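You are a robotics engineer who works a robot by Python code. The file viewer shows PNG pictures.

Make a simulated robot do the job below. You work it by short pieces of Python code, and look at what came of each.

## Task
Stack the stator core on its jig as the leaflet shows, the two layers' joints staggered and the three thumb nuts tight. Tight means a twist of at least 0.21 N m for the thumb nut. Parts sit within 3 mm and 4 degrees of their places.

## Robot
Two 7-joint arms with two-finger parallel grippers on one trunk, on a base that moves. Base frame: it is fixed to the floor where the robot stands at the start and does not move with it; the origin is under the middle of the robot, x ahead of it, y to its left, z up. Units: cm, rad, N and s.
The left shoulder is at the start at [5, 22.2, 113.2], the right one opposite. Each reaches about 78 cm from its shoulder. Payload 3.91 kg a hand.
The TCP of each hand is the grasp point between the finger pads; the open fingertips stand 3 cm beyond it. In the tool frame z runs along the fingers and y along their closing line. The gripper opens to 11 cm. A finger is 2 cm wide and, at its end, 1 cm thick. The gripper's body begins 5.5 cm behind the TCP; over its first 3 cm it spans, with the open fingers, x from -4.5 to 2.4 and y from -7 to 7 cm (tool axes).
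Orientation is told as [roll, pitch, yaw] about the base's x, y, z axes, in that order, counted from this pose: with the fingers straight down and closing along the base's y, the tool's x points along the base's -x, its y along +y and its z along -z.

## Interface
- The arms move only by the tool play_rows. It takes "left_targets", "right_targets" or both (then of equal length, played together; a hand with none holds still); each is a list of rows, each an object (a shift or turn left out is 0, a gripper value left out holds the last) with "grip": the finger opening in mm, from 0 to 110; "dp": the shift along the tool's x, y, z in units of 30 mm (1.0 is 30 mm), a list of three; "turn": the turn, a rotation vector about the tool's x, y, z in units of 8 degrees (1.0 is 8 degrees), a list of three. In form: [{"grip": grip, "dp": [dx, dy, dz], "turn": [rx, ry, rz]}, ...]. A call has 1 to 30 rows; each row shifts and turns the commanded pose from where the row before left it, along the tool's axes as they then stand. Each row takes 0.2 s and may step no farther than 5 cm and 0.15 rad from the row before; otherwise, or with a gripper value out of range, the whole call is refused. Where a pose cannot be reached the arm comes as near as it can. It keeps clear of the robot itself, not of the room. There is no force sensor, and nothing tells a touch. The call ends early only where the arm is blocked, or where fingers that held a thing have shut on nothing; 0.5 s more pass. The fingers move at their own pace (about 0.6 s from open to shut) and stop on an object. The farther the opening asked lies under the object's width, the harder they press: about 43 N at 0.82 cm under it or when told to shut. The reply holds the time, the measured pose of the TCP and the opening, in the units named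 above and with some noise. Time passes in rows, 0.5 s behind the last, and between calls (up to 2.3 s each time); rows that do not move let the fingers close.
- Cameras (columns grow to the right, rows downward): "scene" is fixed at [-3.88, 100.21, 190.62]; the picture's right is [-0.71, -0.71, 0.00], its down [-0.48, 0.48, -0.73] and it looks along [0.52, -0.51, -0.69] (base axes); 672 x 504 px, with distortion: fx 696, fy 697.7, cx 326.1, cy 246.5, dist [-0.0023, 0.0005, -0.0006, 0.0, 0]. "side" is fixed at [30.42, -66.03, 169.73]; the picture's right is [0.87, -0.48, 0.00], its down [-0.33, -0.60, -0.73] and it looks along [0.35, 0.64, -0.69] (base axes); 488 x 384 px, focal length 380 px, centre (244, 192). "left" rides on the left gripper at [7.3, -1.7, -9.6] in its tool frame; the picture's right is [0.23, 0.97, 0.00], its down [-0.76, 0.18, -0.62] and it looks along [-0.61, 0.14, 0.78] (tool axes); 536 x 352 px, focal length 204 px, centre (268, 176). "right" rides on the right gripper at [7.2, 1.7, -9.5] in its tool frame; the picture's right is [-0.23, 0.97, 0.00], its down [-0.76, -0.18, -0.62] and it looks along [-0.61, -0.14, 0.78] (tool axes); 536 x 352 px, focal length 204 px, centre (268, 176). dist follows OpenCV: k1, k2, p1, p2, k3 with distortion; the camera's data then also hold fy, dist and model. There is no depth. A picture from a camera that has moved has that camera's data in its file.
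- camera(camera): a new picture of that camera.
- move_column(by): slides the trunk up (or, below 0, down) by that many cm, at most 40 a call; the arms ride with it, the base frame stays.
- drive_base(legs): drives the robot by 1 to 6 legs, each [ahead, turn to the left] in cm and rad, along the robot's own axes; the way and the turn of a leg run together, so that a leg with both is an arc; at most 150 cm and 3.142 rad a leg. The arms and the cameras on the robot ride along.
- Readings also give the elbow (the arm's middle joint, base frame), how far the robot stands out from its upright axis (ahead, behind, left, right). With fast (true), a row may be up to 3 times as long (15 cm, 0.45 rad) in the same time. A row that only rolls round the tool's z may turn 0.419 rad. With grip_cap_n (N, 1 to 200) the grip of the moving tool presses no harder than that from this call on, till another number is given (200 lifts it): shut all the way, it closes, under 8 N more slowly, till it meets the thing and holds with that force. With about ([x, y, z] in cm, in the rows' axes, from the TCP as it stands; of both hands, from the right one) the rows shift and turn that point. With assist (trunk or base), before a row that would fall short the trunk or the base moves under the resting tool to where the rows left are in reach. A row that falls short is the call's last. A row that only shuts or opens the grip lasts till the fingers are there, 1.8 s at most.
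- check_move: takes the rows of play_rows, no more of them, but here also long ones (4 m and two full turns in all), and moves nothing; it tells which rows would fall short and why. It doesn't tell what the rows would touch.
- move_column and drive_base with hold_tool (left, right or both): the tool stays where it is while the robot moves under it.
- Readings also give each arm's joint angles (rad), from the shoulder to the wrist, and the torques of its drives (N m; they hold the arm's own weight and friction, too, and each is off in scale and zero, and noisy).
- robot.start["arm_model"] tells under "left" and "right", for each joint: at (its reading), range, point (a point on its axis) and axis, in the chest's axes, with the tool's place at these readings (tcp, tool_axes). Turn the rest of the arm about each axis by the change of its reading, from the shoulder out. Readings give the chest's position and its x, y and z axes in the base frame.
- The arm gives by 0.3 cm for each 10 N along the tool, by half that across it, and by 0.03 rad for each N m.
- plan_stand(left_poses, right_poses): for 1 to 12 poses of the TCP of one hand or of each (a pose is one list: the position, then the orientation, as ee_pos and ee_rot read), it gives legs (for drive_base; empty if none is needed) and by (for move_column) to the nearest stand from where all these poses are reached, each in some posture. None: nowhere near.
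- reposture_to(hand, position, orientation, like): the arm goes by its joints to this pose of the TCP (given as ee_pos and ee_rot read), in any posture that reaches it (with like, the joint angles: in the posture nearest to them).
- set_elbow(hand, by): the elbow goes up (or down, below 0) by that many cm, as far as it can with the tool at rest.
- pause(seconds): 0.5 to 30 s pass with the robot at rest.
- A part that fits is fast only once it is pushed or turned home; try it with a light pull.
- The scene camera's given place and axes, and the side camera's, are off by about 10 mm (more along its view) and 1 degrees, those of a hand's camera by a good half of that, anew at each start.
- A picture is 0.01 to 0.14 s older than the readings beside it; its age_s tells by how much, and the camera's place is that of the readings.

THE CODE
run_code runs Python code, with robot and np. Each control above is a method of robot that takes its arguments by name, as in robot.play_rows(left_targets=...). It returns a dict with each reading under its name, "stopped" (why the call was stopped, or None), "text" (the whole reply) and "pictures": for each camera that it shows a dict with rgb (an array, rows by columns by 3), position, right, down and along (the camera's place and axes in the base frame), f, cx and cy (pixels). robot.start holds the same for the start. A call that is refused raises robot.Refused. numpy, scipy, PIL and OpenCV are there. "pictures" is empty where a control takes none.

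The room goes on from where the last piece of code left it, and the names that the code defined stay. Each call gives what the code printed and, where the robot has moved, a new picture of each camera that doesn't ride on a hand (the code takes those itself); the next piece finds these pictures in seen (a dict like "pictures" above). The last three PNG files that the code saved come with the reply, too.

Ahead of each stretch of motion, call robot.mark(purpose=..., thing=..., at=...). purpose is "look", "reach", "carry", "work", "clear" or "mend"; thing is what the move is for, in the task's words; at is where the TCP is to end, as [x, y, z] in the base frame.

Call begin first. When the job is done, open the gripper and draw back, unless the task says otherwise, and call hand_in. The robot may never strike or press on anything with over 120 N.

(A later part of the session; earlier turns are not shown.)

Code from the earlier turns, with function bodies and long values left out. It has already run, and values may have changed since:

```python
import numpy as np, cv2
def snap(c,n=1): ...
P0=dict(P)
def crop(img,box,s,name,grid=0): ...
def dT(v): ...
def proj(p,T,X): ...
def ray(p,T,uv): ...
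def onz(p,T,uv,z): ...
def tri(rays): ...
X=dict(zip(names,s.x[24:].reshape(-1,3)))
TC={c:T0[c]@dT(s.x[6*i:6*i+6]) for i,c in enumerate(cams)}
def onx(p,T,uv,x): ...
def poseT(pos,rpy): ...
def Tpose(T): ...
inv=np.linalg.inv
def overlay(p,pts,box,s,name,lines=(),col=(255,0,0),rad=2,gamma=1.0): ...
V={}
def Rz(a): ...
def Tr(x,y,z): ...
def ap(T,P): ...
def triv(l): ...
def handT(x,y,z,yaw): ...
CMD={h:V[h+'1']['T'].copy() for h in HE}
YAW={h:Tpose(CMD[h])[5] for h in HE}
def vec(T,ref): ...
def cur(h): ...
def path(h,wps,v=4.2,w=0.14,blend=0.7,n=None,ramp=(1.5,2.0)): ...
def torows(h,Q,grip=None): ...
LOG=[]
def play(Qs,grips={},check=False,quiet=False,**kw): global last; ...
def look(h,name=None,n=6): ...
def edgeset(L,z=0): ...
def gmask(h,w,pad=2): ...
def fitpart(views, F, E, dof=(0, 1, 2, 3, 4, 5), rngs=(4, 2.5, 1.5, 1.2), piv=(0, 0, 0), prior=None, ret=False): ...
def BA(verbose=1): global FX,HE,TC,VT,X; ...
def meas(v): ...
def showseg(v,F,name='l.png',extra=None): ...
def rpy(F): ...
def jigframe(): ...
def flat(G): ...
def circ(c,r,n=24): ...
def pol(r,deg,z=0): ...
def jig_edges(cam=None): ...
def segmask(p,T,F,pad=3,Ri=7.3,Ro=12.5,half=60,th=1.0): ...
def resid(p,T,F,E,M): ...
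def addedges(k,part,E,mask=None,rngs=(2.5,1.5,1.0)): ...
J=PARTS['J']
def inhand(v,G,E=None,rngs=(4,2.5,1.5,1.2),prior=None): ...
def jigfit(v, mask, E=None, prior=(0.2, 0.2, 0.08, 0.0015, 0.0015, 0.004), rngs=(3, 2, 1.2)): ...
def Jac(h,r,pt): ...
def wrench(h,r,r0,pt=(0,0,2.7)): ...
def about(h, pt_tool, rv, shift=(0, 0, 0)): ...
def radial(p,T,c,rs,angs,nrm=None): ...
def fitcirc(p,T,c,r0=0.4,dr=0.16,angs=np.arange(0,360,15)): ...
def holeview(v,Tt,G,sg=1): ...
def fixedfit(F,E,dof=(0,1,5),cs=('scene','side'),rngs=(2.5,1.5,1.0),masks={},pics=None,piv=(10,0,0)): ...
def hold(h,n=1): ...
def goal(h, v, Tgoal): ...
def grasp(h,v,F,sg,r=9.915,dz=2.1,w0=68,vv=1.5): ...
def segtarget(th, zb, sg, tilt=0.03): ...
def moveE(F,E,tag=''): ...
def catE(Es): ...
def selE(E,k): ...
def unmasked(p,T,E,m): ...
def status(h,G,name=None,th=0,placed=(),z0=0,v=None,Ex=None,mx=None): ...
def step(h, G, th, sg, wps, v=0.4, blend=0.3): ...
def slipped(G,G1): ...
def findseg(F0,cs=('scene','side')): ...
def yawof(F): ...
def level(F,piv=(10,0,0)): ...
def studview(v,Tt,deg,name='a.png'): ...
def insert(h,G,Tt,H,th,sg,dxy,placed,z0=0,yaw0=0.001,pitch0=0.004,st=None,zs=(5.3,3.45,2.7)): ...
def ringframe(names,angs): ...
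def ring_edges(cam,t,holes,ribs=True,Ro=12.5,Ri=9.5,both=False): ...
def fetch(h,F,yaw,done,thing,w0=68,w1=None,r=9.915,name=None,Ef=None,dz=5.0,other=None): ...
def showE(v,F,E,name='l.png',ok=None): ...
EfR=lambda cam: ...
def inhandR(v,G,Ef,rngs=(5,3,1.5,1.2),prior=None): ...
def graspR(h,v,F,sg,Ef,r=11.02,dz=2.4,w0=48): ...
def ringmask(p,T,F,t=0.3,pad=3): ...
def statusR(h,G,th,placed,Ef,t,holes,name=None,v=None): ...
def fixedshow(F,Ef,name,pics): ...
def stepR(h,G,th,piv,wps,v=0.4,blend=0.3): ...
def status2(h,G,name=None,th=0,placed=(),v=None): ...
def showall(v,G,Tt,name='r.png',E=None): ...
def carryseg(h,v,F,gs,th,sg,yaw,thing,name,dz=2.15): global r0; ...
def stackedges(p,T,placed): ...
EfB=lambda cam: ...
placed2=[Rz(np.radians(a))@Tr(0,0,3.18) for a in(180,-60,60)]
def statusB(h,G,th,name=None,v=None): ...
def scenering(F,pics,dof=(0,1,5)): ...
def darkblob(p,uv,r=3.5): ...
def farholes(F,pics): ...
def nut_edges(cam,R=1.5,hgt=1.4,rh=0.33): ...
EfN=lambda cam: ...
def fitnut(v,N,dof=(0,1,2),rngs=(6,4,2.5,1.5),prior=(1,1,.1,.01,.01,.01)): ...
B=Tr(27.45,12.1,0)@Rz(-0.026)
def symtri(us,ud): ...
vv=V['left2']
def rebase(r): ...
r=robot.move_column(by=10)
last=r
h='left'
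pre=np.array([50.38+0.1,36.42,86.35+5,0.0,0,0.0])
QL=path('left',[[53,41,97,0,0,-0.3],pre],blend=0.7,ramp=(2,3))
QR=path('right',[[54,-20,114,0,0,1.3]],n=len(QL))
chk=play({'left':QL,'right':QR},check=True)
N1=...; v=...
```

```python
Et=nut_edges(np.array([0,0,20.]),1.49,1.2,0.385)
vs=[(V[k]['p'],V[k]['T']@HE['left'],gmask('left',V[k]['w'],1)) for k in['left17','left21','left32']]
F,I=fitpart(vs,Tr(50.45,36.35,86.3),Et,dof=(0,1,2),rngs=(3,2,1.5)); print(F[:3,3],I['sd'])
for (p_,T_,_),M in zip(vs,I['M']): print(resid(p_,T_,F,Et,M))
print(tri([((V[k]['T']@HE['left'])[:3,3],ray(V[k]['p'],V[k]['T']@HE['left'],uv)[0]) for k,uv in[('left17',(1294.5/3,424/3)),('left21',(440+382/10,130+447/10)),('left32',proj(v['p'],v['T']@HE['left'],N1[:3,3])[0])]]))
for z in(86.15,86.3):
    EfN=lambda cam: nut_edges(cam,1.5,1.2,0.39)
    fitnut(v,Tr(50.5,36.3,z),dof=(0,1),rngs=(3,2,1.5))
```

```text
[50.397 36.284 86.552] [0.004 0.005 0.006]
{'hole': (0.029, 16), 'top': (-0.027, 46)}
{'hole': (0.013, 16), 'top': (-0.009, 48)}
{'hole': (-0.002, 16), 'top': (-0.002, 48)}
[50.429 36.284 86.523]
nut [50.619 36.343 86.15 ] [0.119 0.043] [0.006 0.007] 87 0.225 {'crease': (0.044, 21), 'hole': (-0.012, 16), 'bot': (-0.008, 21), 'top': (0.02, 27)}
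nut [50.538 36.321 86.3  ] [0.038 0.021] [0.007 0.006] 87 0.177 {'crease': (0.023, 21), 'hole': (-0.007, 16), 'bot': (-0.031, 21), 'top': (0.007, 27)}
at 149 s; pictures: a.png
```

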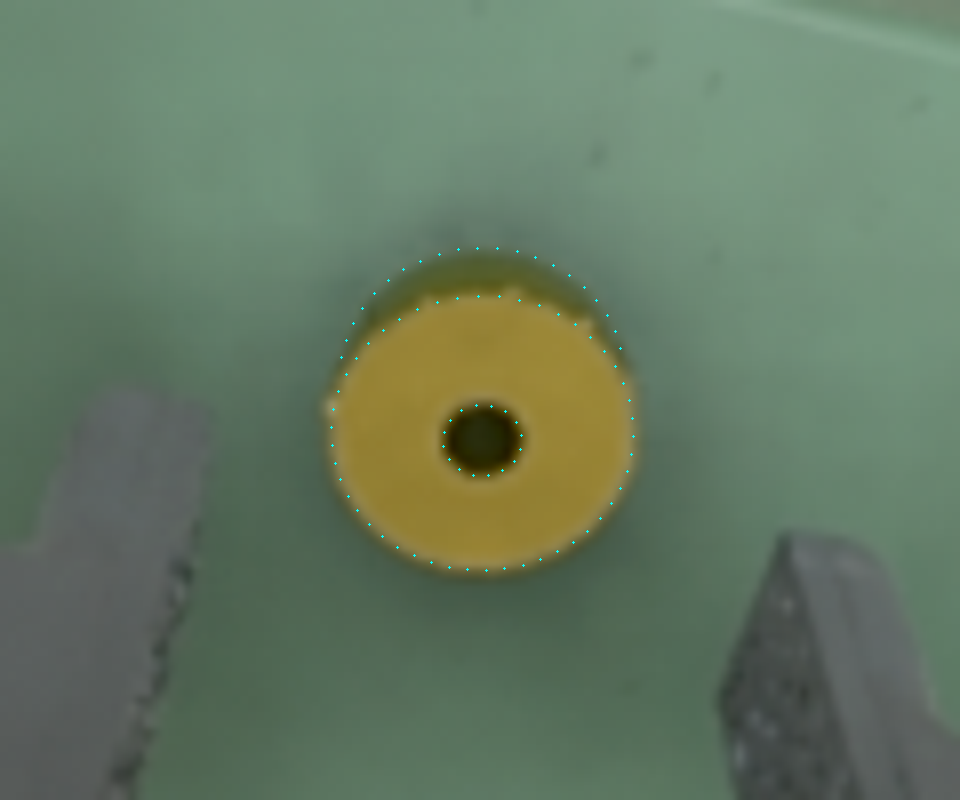

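```python
HN=1.5
EfN=lambda cam: (lambda E: selE(E,E[2]!='bot'))(nut_edges(cam,1.49,1.15,0.385))
def nutinhand(v,z=None,x0=(0,0,2.0),name='a.png'):
    h=v['c']; N=Tr(*x0)@np.diag([1.,-1,-1,1])
    E=EfN((inv(N)@HE[h])[:3,3])
    F,I=fitpart([(v['p'],HE[h],gmask(h,v['w'],0))],N,E,dof=(0,1,2),rngs=(6,4,2.5,1.5),prior=(1,1,.1 if z is None else z,1,1,1))
    print('nut in tool',F[:3,3],I['sd'],I['n'],round(I['mad'],3),resid(v['p'],HE[h],F,E,I['M'][0]))
    c=proj(v['p'],HE[h],F[:3,3])[0].astype(int)
    overlay(v['p'],proj(v['p'],HE[h],ap(F,E[0][I['M'][0][0]])),(c[0]-60,c[1]-55,c[0]+60,c[1]+45),8,name,rad=1,gamma=0.7,col=(0,255,255))
    return F[:3,3]
Q=path(h,[goal(h,v,handT(50.43,36.29,88.48,0.0))],v=1.5); Q=np.vstack([Q,Q[-1:]])
play({h:Q},{h:[48]*(len(Q)-1)+[0]})
v=look(h,'left33'); nt=nutinhand(v,x0=ap(inv(v['T']),[50.43,36.29,86.48])[0]); print(ap(v['T'],nt))
def stud(deg,z=0): return ap(J,pol(11,deg,z))[0]
if abs(v['w']-3.0)<0.25:
    s=stud(150,6.3+HN); Tg=handT(0,0,0,1.2); Tg[:3,3]=s-Tg[:3,:3]@nt
    hov=vec(Tg,1.2)+[-0.05,0.1,0.1,-0.004,0,0]; c=cur(h)
    Q=path(h,[c+[0.5,-0.3,2.5,0,0,0],[54,31,98.5,0,0,0.3],hov+[0,0,1.5,0,0,0],hov],v=3.5,blend=0.5,ramp=(2,3)); chk=play({h:Q},check=True); print(chk)
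    if 'every row' in chk:
        robot.mark(purpose='carry',thing='first thumb nut',at=[float(hov[0]),float(hov[1]),float(hov[2]-0.6)])
        play({h:Q}); r0=last; v=look(h,'left34'); nt=nutinhand(v,x0=nt)
        overlay(v['p'],[],(0,0,536,260),3,'l.png',gamma=.8)
```

```text
left 5 rows t 151.3 cmd [50.155 36.374 88.613 -0.006 -0.001 -0.001] err [-0.115  0.106 -0.033  0.006 -0.004 -0.   ] w 2.89
   q [1.093, 1.304, -1.857, 2.466, 0.876, -1.236, 1.33] tau [5.15, 3.51, 3.25, 2.72, 0.02, 0.05, 0.1] el [41.97, 62.37, 118.41] chest [27.46, 12.08, 123.24]
nut in tool [-0.151 -0.029  2.06 ] [0.026 0.008 0.039] 51 0.062 {'crease': (0.0, 16), 'hole': (-0.002, 16), 'top': (0.001, 16)}
[[50.248 36.455 86.588]]
left hand would fall short: row 3 (row 3: joint 4 at its end (1 is at the shoulder); short by 2.3 cm and 0.07 rad; another posture of the arm reaches the last pose; with assist the robot looks for a place from which the rows are in reach)
at 151 s; pictures: scene, side, a.png
```

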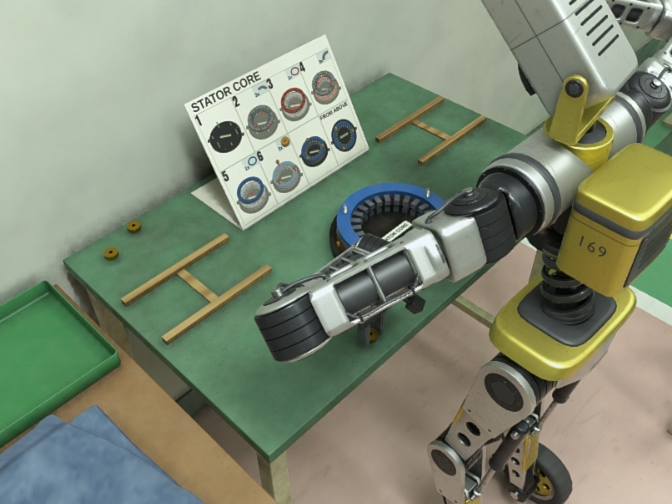

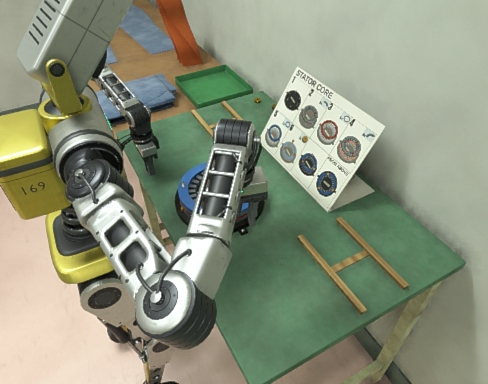

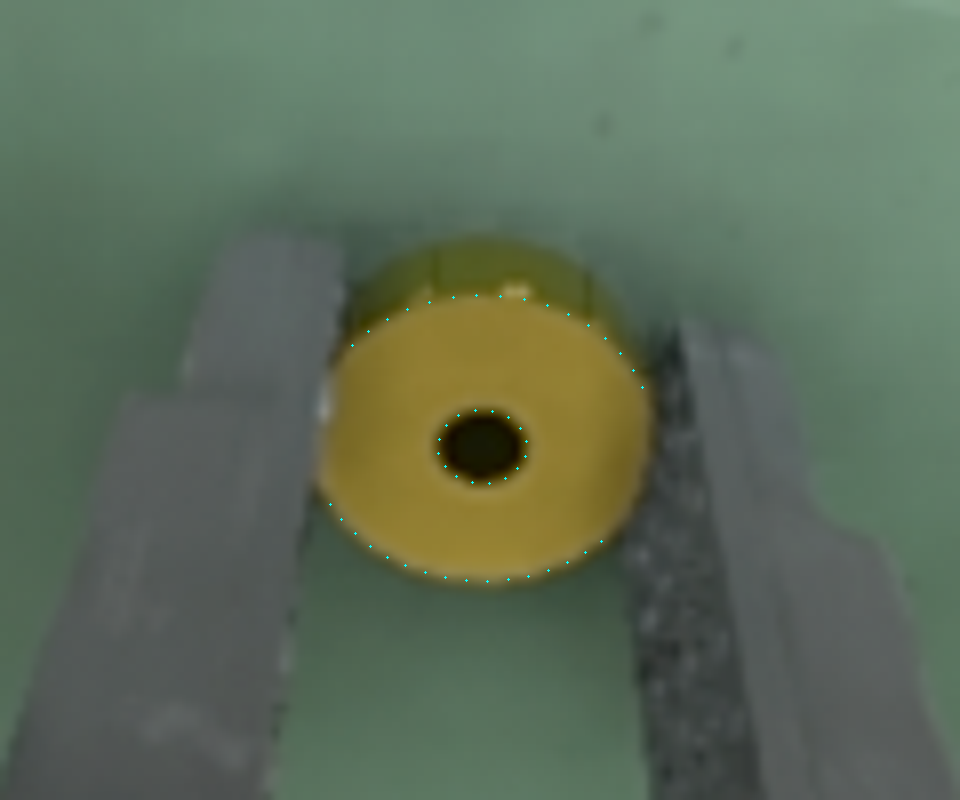

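```python
Q=path(h,[c+[1.5,-0.8,2.5,0,0,0],[57,29,98,0,0,0.3],hov+[0,0,1.3,0,0,0],hov],v=3.5,blend=0.5,ramp=(2,3)); chk=play({h:Q},check=True); print(chk)
FB=Tr(0,0,4.17)
def finaledges(p,T):
    E=stackedges(p,T,placed2); E=selE(E,~np.isin(E[2],['bouter','broot']))
    E=unmasked(p,T,E,segmask(p,T,FB,Ri=9.55,half=180,th=1.0,pad=2))
    Er=ring_edges(T[:3,3]-FB[:3,3],1.0,[],ribs=False,Ri=9.59); Er=selE(Er,(Er[2]=='outtop')|(Er[2]=='intop'))
    return catE([E,moveE(FB,Er,'u')])
def nutmask(p,T,c,pad=3):
    m=np.zeros(p['rgb'].shape[:2],np.uint8); Bp=np.vstack([circ(c,1.6),circ(np.array(c)-[0,0,1.5],1.6)])
    if ((Bp-T[:3,3])@T[:3,2]).min()>0.5: cv2.fillConvexPoly(m,cv2.convexHull(np.round(proj(p,T,Bp)-.5).astype(np.int32)),1)
    return cv2.dilate(m,np.ones((2*pad+1,2*pad+1),np.uint8))>0
def locate(v,rngs=(3,2,1.2),prior=(.2,.2,.08,.0015,.0015,.004)):
    h=v['c']; T=inv(J)@v['T']@HE[h]; m=np.zeros((352,536),bool)
    for d in(150,30,-90): m|=nutmask(v['p'],T,pol(11,d,7.7))|nutmask(v['p'],T,pol(11,d,6.0))
    v['Tt']=jigfit(v,m,finaledges(v['p'],T),rngs=rngs,prior=prior); return v['Tt']
if 'every row' in chk:
    robot.mark(purpose='carry',thing='first thumb nut',at=[float(hov[0]),float(hov[1]),float(hov[2]-0.6)])
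    play({h:Q}); r0=last; v=look(h,'left34'); nt=nutinhand(v,x0=nt)
    Tt=locate(v); print('nut bottom off stud',ap(Tt,nt+[0,0,HN])[0]-pol(11,150),Tpose(Tt)); showall(v,np.eye(4),Tt,'l.png',E=nt[None])
```

```text
every row is in reach
left 14 rows t 154.6 cmd [55.284 17.979 96.918 -0.004  0.     1.2  ] err [ 0.196  0.051 -0.148 -0.001 -0.003 -0.001] w 2.89
   q [1.253, 0.522, -1.571, 2.26, 1.251, -1.625, 2.958] tau [9.7, -0.44, 4.79, 1.6, 0.11, -0.05, 0.07] el [59.24, 46.75, 114.99] chest [27.46, 12.08, 123.26]
nut in tool [-0.28   0.014  2.289] [0.034 0.011 0.05 ] 50 0.15 {'crease': (-0.002, 15), 'hole': (-0.028, 16), 'top': (-0.004, 16)}
jig d [ 0.049  0.017 -0.008 -0.001  0.004  0.003] sd [0.006 0.009 0.013 0.001 0.001 0.   ] 419 0.154 {'btip': (-0.003, 68), 'rim': (0.065, 15), 'labe': (0.047, 8), 'uintop': (0.011, 22), 'bside': (-0.009, 189), 'lab': (0.021, 47), 'uouttop': (-0.0, 64)}
nut bottom off stud [0.135 0.233 6.016] [-9.522  5.459  9.803 -0.01  -0.006  1.198]
at 155 s; pictures: scene, side, a.png, l.png
```

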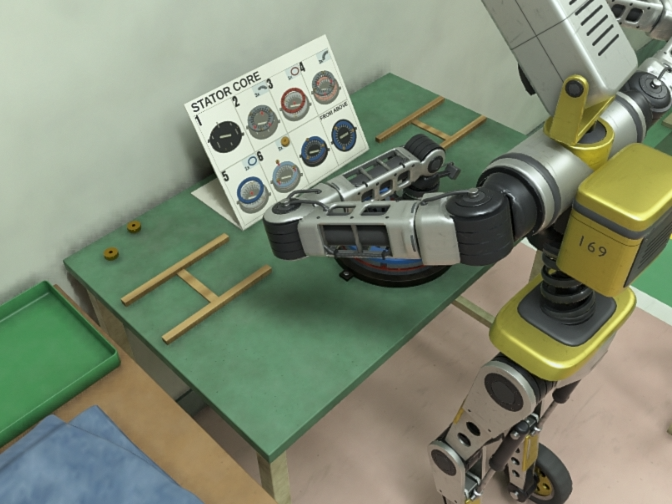

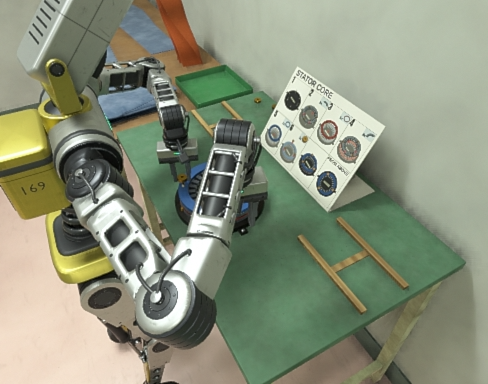

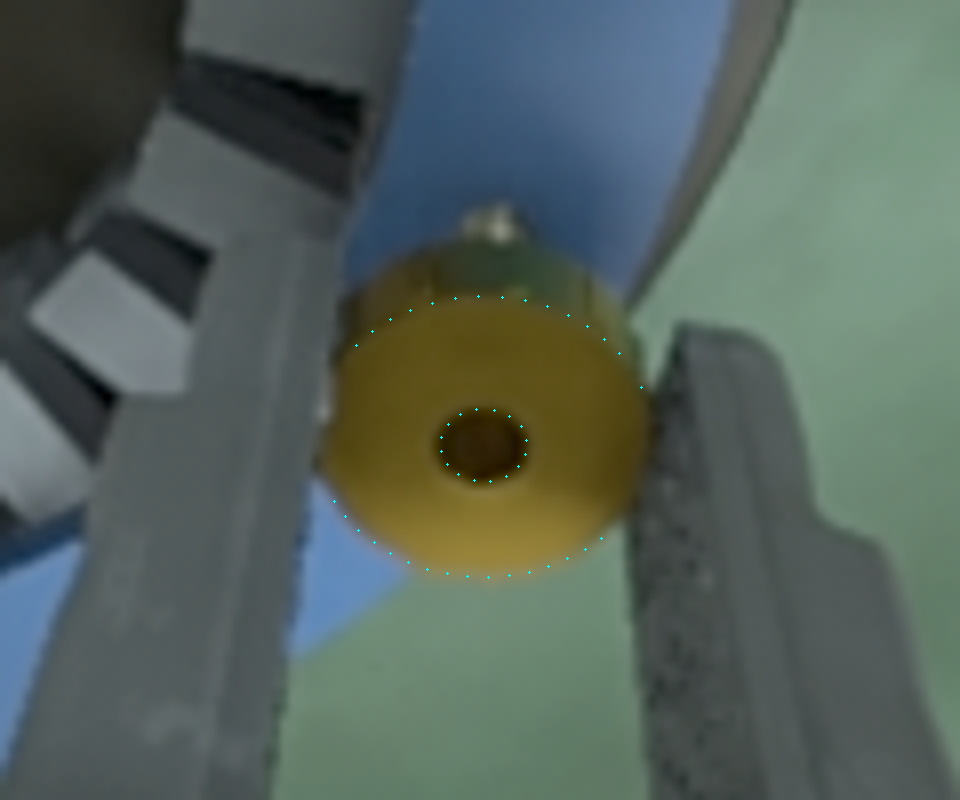

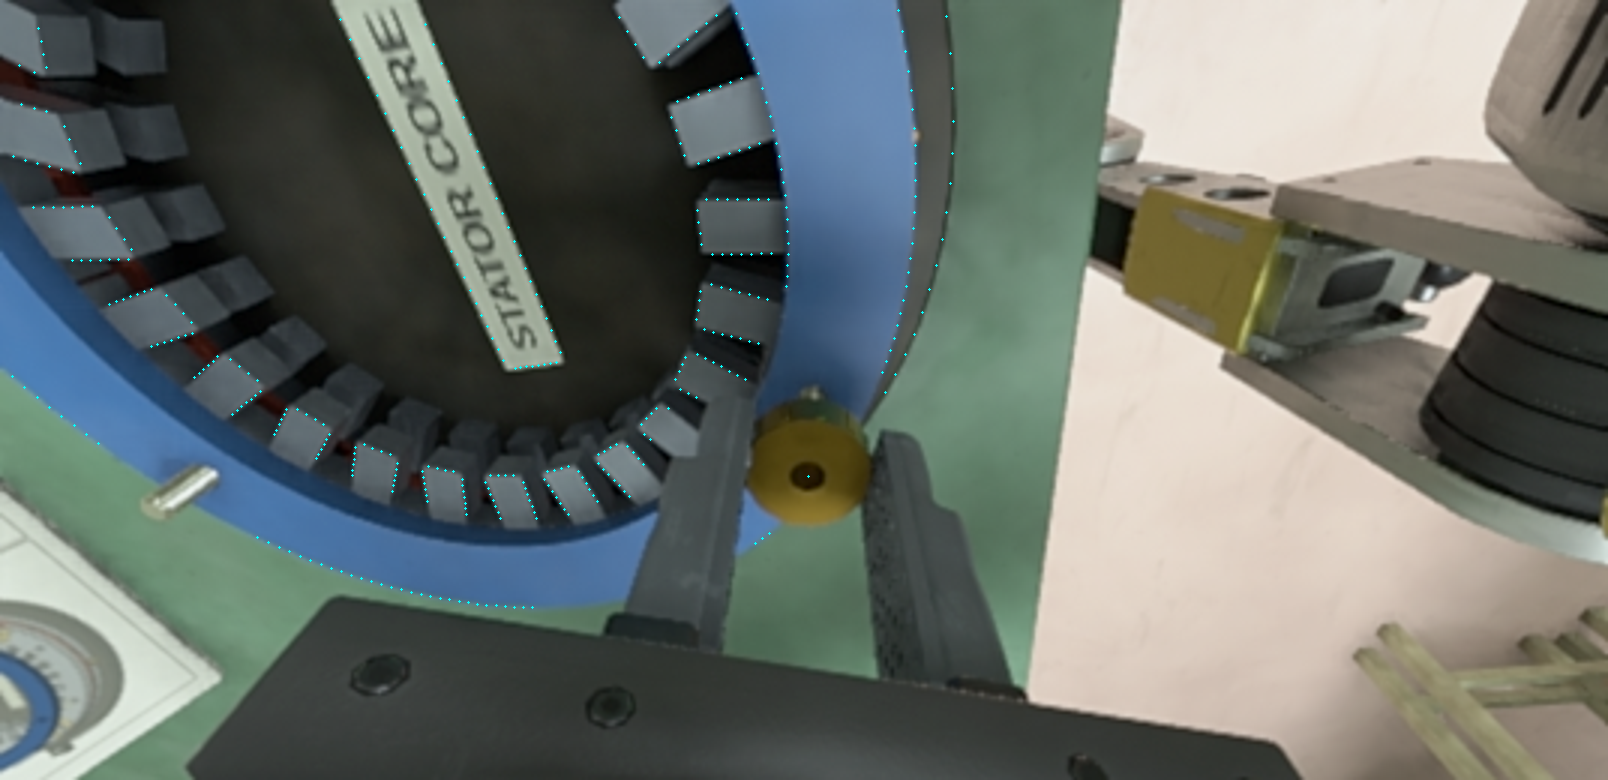

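```python
nt=np.array([-0.17,-0.01,2.1]); deg=150
def nutstate(v,nt,deg):
    Tt=locate(v); e=ap(Tt,nt+[0,0,HN])[0]-pol(11,deg); print('nut bottom off stud',e,'tool',Tpose(Tt)); return Tt,e
e=ap(Tt,nt+[0,0,HN])[0]-pol(11,deg); print(e)
rv=np.array([0.008,0.004,0]); pb=nt+[0,0,HN]
play({h:path(h,[about(h,pb,rv,[-e[0],-e[1],-0.2]),about(h,pb,rv,[-e[0],-e[1],5.4-e[2]])],v=0.35,w=0.03,blend=0.3)}); print('exerted',wrench(h,last,r0))
v=look(h,'left35'); nutinhand(v,x0=nt,z=0.01); Tt,e=nutstate(v,nt,deg)
crop(snap('side',6)['rgb'],(160,150,215,200),14,'b.png')
```

```text
[0.115 0.121 6.204]
left 5 rows t 155.9 cmd [55.183 17.829 96.113  0.003 -0.006  1.2  ] err [ 0.087 -0.049 -0.023 -0.005 -0.001 -0.001] w 2.89
   q [1.241, 0.515, -1.585, 2.253, 1.234, -1.621, 2.958] tau [8.72, 0.34, 4.36, 2.02, 0.4, -0.1, 0.12] el [59.05, 46.3, 114.5] chest [27.48, 12.06, 123.26]
exerted [-1.517  2.315 -0.793 -0.385 -0.046  0.05 ]
nut in tool [-0.169 -0.012  2.106] [0.014 0.01  0.018] 50 0.321 {'crease': (-0.006, 15), 'hole': (-0.013, 16), 'top': (-0.035, 16)}
jig d [ 0.082 -0.062 -0.01   0.     0.002  0.005] sd [0.005 0.007 0.014 0.001 0.001 0.   ] 376 0.156 {'btip': (-0.001, 64), 'rim': (0.068, 14), 'labe': (0.044, 8), 'uintop': (0.005, 23), 'bside': (-0.009, 175), 'lab': (0.02, 47), 'uouttop': (-0.0, 39)}
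nut bottom off stud [-0.046  0.033  5.554] tool [-9.665  5.354  9.153 -0.003 -0.009  1.196]
at 156 s; pictures: scene, side, a.png, b.png
```

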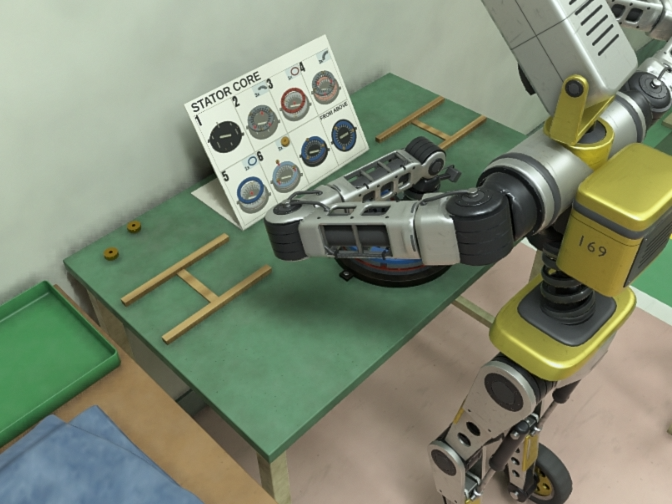

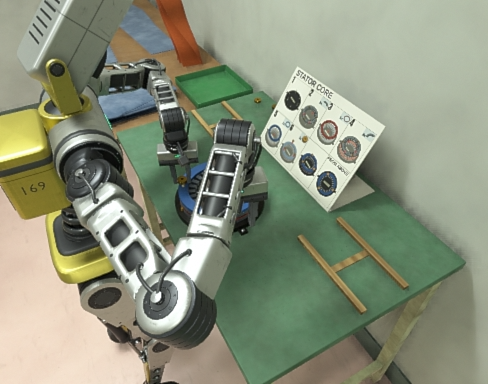

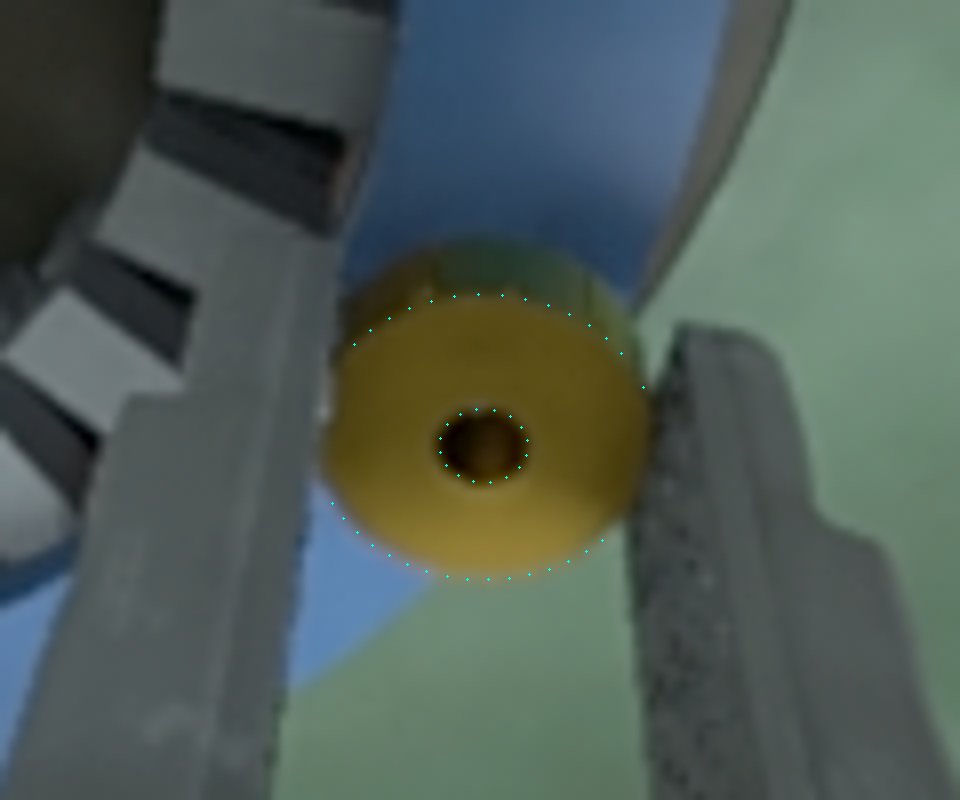

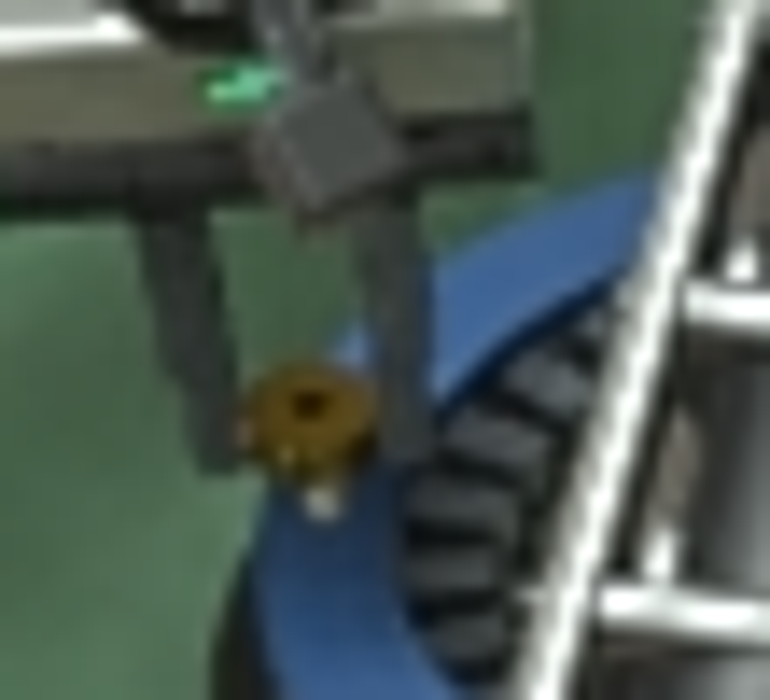

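```python
def rollrows(h,ang,dz=0,piv=(0,0),shift=(0,0,0),wmax=0.41,T=None):
    # rows that only roll about the tool's z (through piv); dz: along the tool; shift: base frame
    n=int(np.ceil(abs(ang)/wmax+1)) if abs(ang)>wmax else 1
    w=np.ones(n); 
    if n>2: w[0]=w[-1]=0.5
    w/=w.sum(); T=CMD[h] if T is None else T; rows=[]; Pv=Tr(piv[0],piv[1],0)
    for f in w:
        D=Pv@Rz(ang*f)@inv(Pv); D[:3,3]+=np.array([0,0,dz*f])+T[:3,:3].T@(np.array(shift)*f); T=T@D
        rows.append({'dp':[float(a) for a in D[:3,3]/3],'turn':[0.,0.,float(ang*f/np.radians(8))]})
    return rows,T
def playrows(h,rows,quiet=False,**kw):
    global last
    r=robot.play_rows(**{h+'_targets':rows},**kw); last=r; LOG.append(r)
    for row in rows:
        t=np.array(row.get('turn',[0,0,0]))*np.radians(8); CMD[h]=CMD[h]@dT(np.r_[np.array(row.get('dp',[0,0,0]))*3,t]); YAW[h]=vec(CMD[h],YAW[h])[5]
    m=vec(poseT(r[h+'_ee_pos'],r[h+'_ee_rot']),YAW[h])
    if not quiet: print(h,len(rows),'rows t',r['t'],'cmd',cur(h),'err',m-cur(h),'w',r[h+'_grip_width'],'q7',r[h+'_joint angles'][6],'tau',r[h+'_joint torques'])
    if r['stopped']: print('STOPPED',r['stopped'],r['text'])
    return r
robot.mark(purpose='work',thing='first thumb nut',at=[55.4,18.0,94.7])
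c=cur(h); q=c.copy(); q[3:5]=[0.004,0.001]; N=poseT(q[:3],q[3:]); q[:3]+=ap(CMD[h],pb)[0]-ap(N,pb)[0]+[0.03,-0.03,-0.25]
rows=torows(h,[q]); rr,_=rollrows(h,5.75,dz=0.1,piv=nt[:2],T=poseT(q[:3],q[3:]))
try: playrows(h,rows+rr)
except robot.Refused as ex: print('refused',ex)
print('exerted',wrench(h,last,r0))
v=look(h,'left36'); nutinhand(v,x0=nt,z=0.01); Tt,e=nutstate(v,nt,deg)
crop(snap('side',6)['rgb'],(160,150,215,200),14,'b.png')
```

```text
left 17 rows t 159.6 cmd [55.315 17.806 95.764  0.004 -0.001 -4.55 ] err [ 0.015  0.054 -0.104 -0.005 -0.005  0.005] w 2.89 q7 -2.684 tau [9.85, -0.68, 4.63, 1.19, 0.08, 0.35, 0.06]
exerted [ 0.885 -1.623 -2.003 -0.029  0.256 -0.004]
nut in tool [-0.175 -0.029  2.098] [0.009 0.008 0.01 ] 51 0.108 {'crease': (0.004, 16), 'hole': (-0.007, 16), 'top': (0.005, 16)}
jig d [0.041 0.029 0.02  0.001 0.002 0.002] sd [0.007 0.008 0.01  0.001 0.001 0.001] 321 0.16 {'btip': (0.004, 45), 'labe': (0.03, 8), 'bside': (-0.013, 166), 'lab': (0.009, 24), 'uouttop': (0.004, 72)}
nut bottom off stud [-0.026 -0.023  5.103] tool [-9.543  5.285  8.702 -0.003 -0.006  1.737]
at 160 s; pictures: scene, side, a.png, b.png
```

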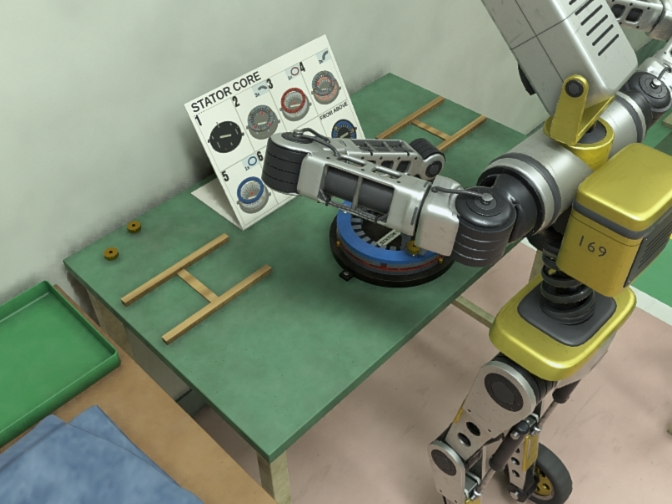

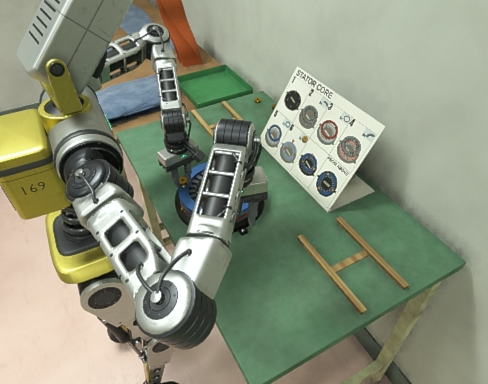

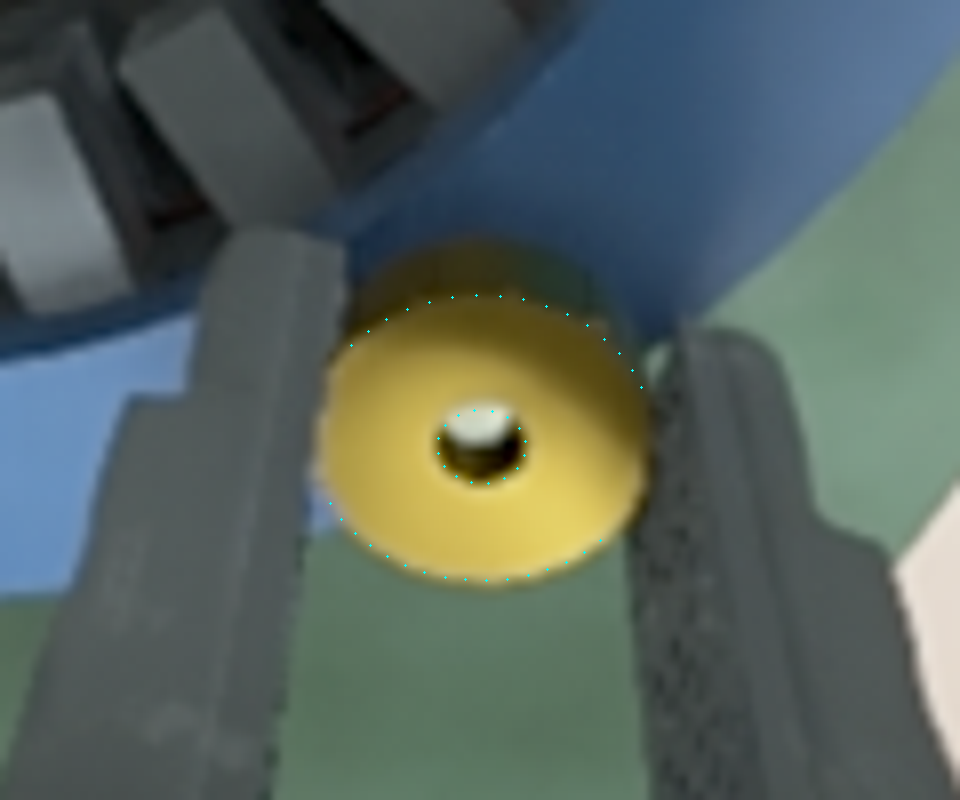

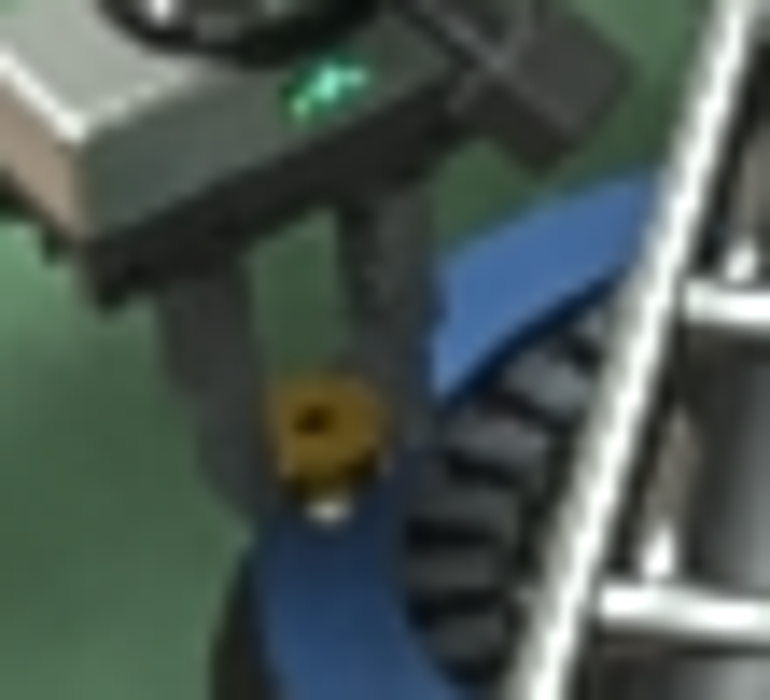

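```python
r1=last
playrows(h,[{'dp':[0,0,0.2/3]}]*2); print('exerted',wrench(h,last,r1))
v=look(h,'left37'); nutinhand(v,x0=nt,z=0.01); Tt,e=nutstate(v,nt,deg)
```

```text
left 2 rows t 160.2 cmd [55.313 17.806 95.364  0.004 -0.001 -4.55 ] err [-0.013  0.024 -0.024  0.001 -0.001  0.003] w 2.89 q7 -2.693 tau [9.16, 0.11, 4.7, 0.92, 0.12, 0.37, 0.16]
exerted [ 0.741  1.003 -0.333 -0.235  0.17   0.105]
nut in tool [-0.177 -0.017  2.098] [0.009 0.009 0.01 ] 51 0.142 {'crease': (0.005, 16), 'hole': (-0.009, 16), 'top': (0.006, 16)}
jig d [-0.039  0.021 -0.02   0.001  0.002  0.004] sd [0.007 0.006 0.01  0.001 0.001 0.001] 318 0.178 {'btip': (0.006, 46), 'labe': (0.019, 8), 'bside': (-0.015, 164), 'lab': (0.011, 24), 'uouttop': (0.004, 70)}
nut bottom off stud [ 0.01  -0.04   4.758] tool [-9.492  5.29   8.358  0.002 -0.001  1.734]
at 160 s; pictures: scene, side, a.png
```

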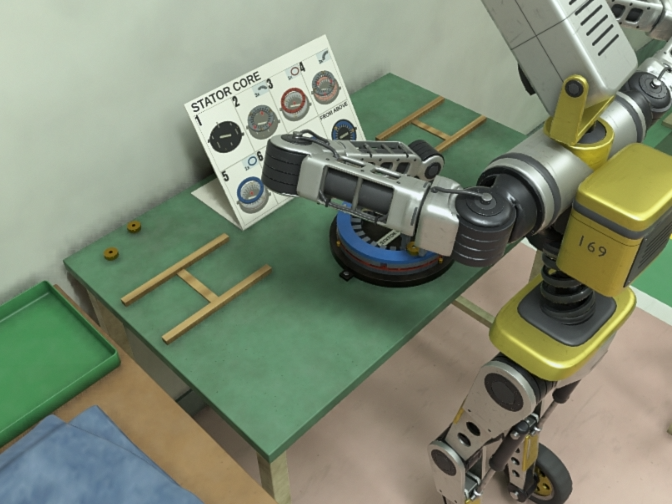

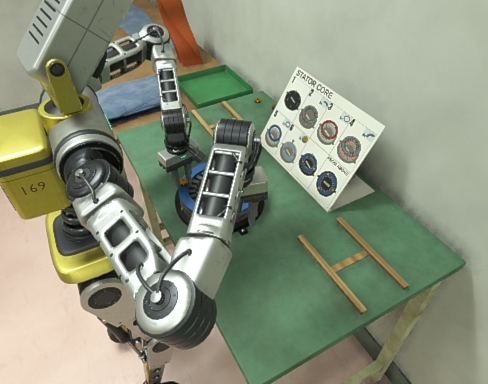

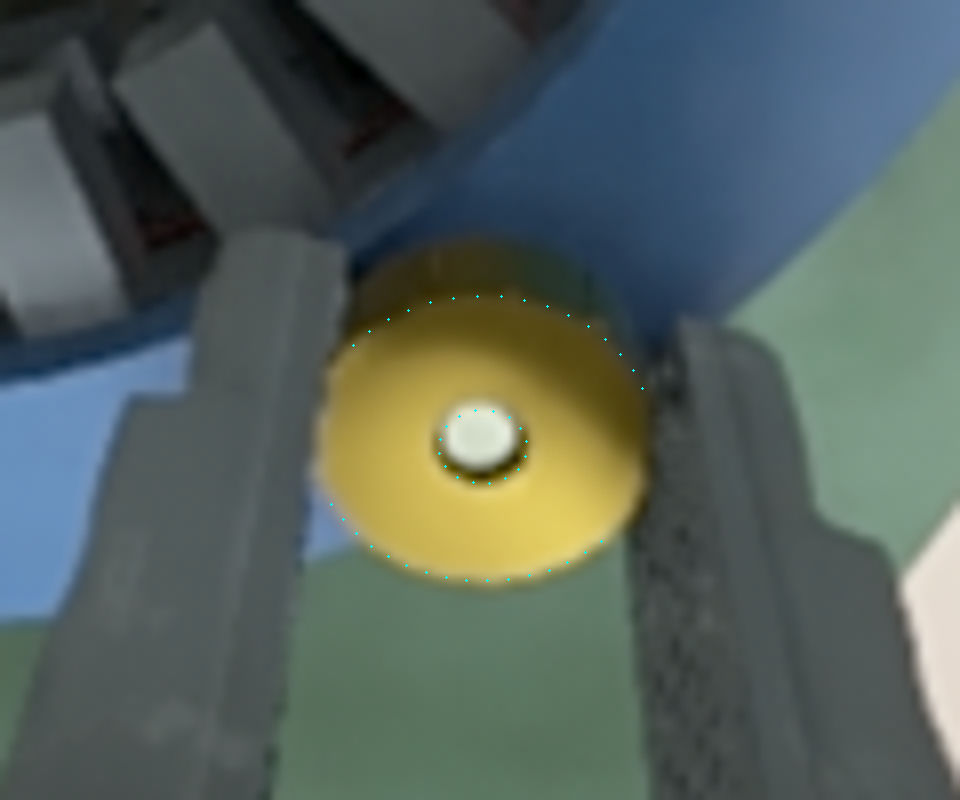

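```python
playrows(h,[{'dp':[0,0,0.2/3]}]*3); print('exerted',wrench(h,last,r1))
v=look(h,'left38'); nutinhand(v,x0=nt,z=0.01); Tt,e=nutstate(v,nt,deg)
pics={c:snap(c,6) for c in TC}
crop(pics['side']['rgb'],(160,150,215,200),14,'b.png')
```

```text
left 3 rows t 161.3 cmd [55.311 17.806 94.764  0.004 -0.001 -4.55 ] err [ 0.159 -0.006  0.446 -0.004 -0.002  0.005] w 2.89 q7 -2.691 tau [5.77, -0.85, 2.07, 0.16, 0.08, 1.11, 0.09]
exerted [  1.007  -2.412 -15.169  -0.197   0.405   0.04 ]
nut in tool [-0.169 -0.013  2.099] [0.009 0.009 0.01 ] 51 0.129 {'crease': (0.006, 16), 'hole': (-0.007, 16), 'top': (-0.002, 16)}
jig d [-0.002  0.021  0.005  0.001  0.001  0.003] sd [0.007 0.007 0.01  0.001 0.001 0.   ] 317 0.155 {'btip': (0.005, 45), 'labe': (0.029, 8), 'bside': (-0.015, 164), 'lab': (0.005, 24), 'uouttop': (0.005, 70)}
nut bottom off stud [ 0.042 -0.021  4.692] tool [-9.465  5.302  8.292 -0.    -0.002  1.737]
at 161 s; pictures: scene, side, a.png, b.png
```

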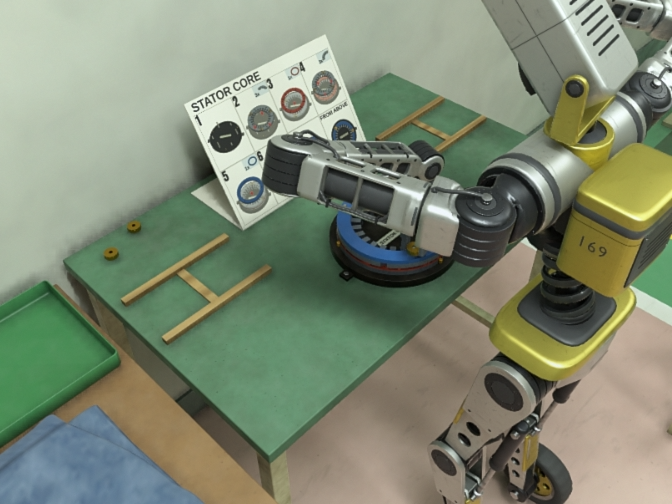

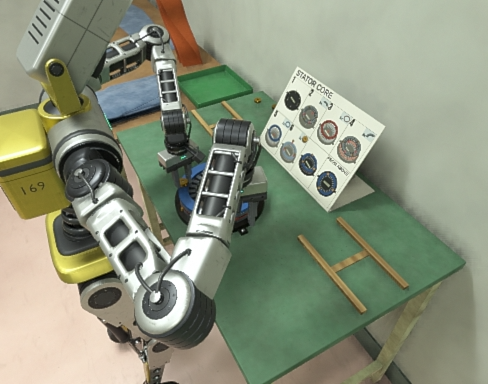

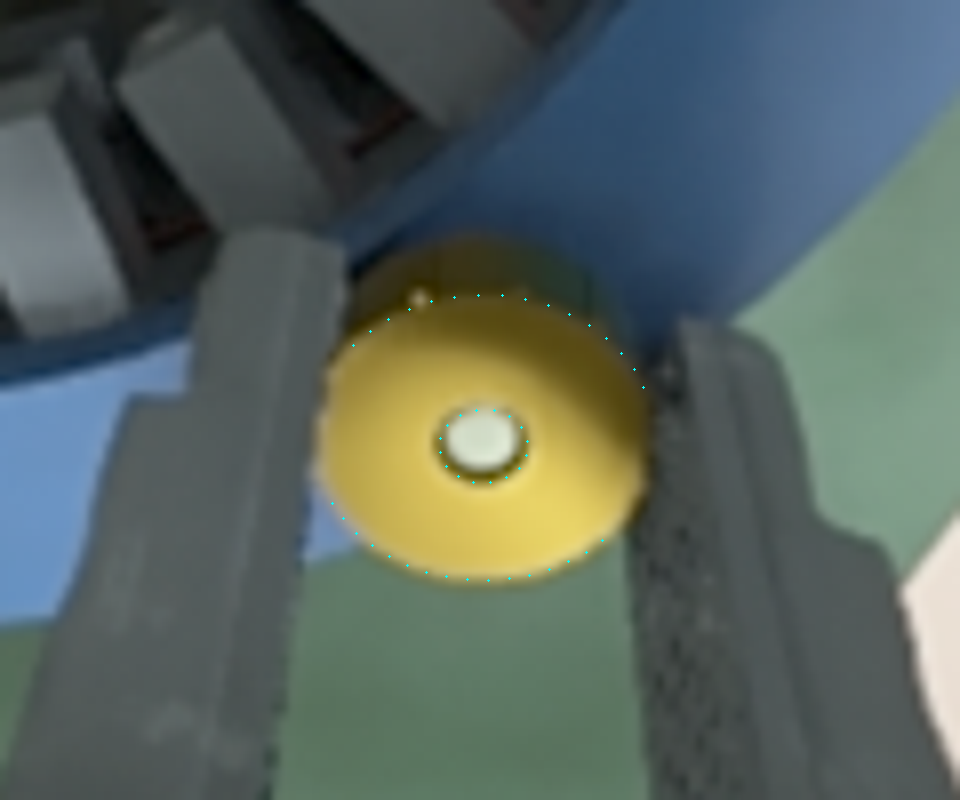

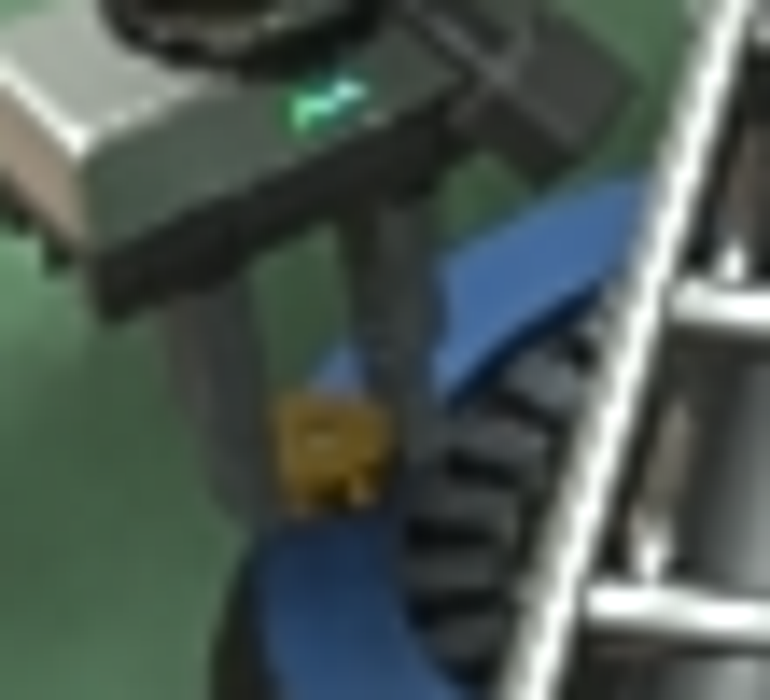

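```python
def q7(h): return last[h+'_joint angles'][6]
sh=CMD[h][:3,:3]@np.array([nt[0]-0.03,nt[1],-0.48]); rows=[{'dp':[0,0,-0.48/3]},{'grip':42.}]
T1=CMD[h]@Tr(0,0,-0.48); rr,_=rollrows(h,-(2.9-q7(h)),shift=[sh[0],sh[1],0],T=T1)
playrows(h,rows+rr); r1=last
v=look(h,'left39'); nt=nutinhand(v,x0=[0,0,2.1],z=0.01,name='b.png'); Tt,e=nutstate(v,nt,deg)
rr,_=rollrows(h,5.7,dz=0.12,piv=nt[:2]); rr[0]['dp'][2]+=0.15/3
playrows(h,[{'grip':0.}]+rr,grip_cap_n=16); print('exerted',wrench(h,last,r1))
v=look(h,'left40'); nt2=nutinhand(v,x0=nt,z=0.01); Tt,e=nutstate(v,nt2,deg)
```

```text
left 17 rows t 165.2 cmd [55.292 18.005 95.244  0.004  0.002  1.041] err [ 0.038 -0.035 -0.144  0.007 -0.003  0.005] w 4.2 q7 2.777 tau [8.75, 0.62, 4.93, 1.78, -0.08, -0.01, 0.1]
nut in tool [-0.153 -0.021  2.248] [0.025 0.009 0.037] 67 0.203 {'crease': (0.003, 21), 'hole': (-0.033, 16), 'top': (-0.005, 27)}
jig d [ 0.019 -0.002 -0.126  0.006  0.     0.009] sd [0.004 0.009 0.011 0.001 0.001 0.   ] 349 0.183 {'btip': (0.003, 48), 'rim': (0.035, 14), 'labe': (0.002, 16), 'uintop': (0.006, 30), 'bside': (-0.012, 140), 'lab': (0.027, 50), 'uouttop': (0.008, 45)}
nut bottom off stud [0.02  0.074 4.521] tool [-9.568  5.454  8.27   0.008  0.005  1.038]
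left 16 rows t 169.6 cmd [55.374 17.972 94.974  0.004 -0.001 -4.659] err [ 0.156 -0.062 -0.024 -0.003 -0.006 -0.003] w 2.94 q7 -2.803 tau [9.66, 0.14, 3.62, 0.28, -0.11, -0.17, 0.12]
exerted [ 3.245 -1.616 -4.456  0.495  0.561  0.029]
nut in tool [-0.099  0.009  1.975] [0.032 0.011 0.048] 52 0.18 {'crease': (0.008, 16), 'hole': (0.024, 16), 'top': (-0.007, 17)}
jig d [ 0.063 -0.035 -0.03   0.002  0.001  0.006] sd [0.006 0.008 0.011 0.001 0.001 0.001] 319 0.177 {'btip': (0.004, 48), 'labe': (0.026, 8), 'bside': (-0.014, 162), 'lab': (0.014, 28), 'uouttop': (0.004, 67)}
nut bottom off stud [0.013 0.008 4.548] tool [-9.495  5.396  8.022  0.001 -0.004  1.617]
at 170 s; pictures: scene, side, b.png, a.png
```

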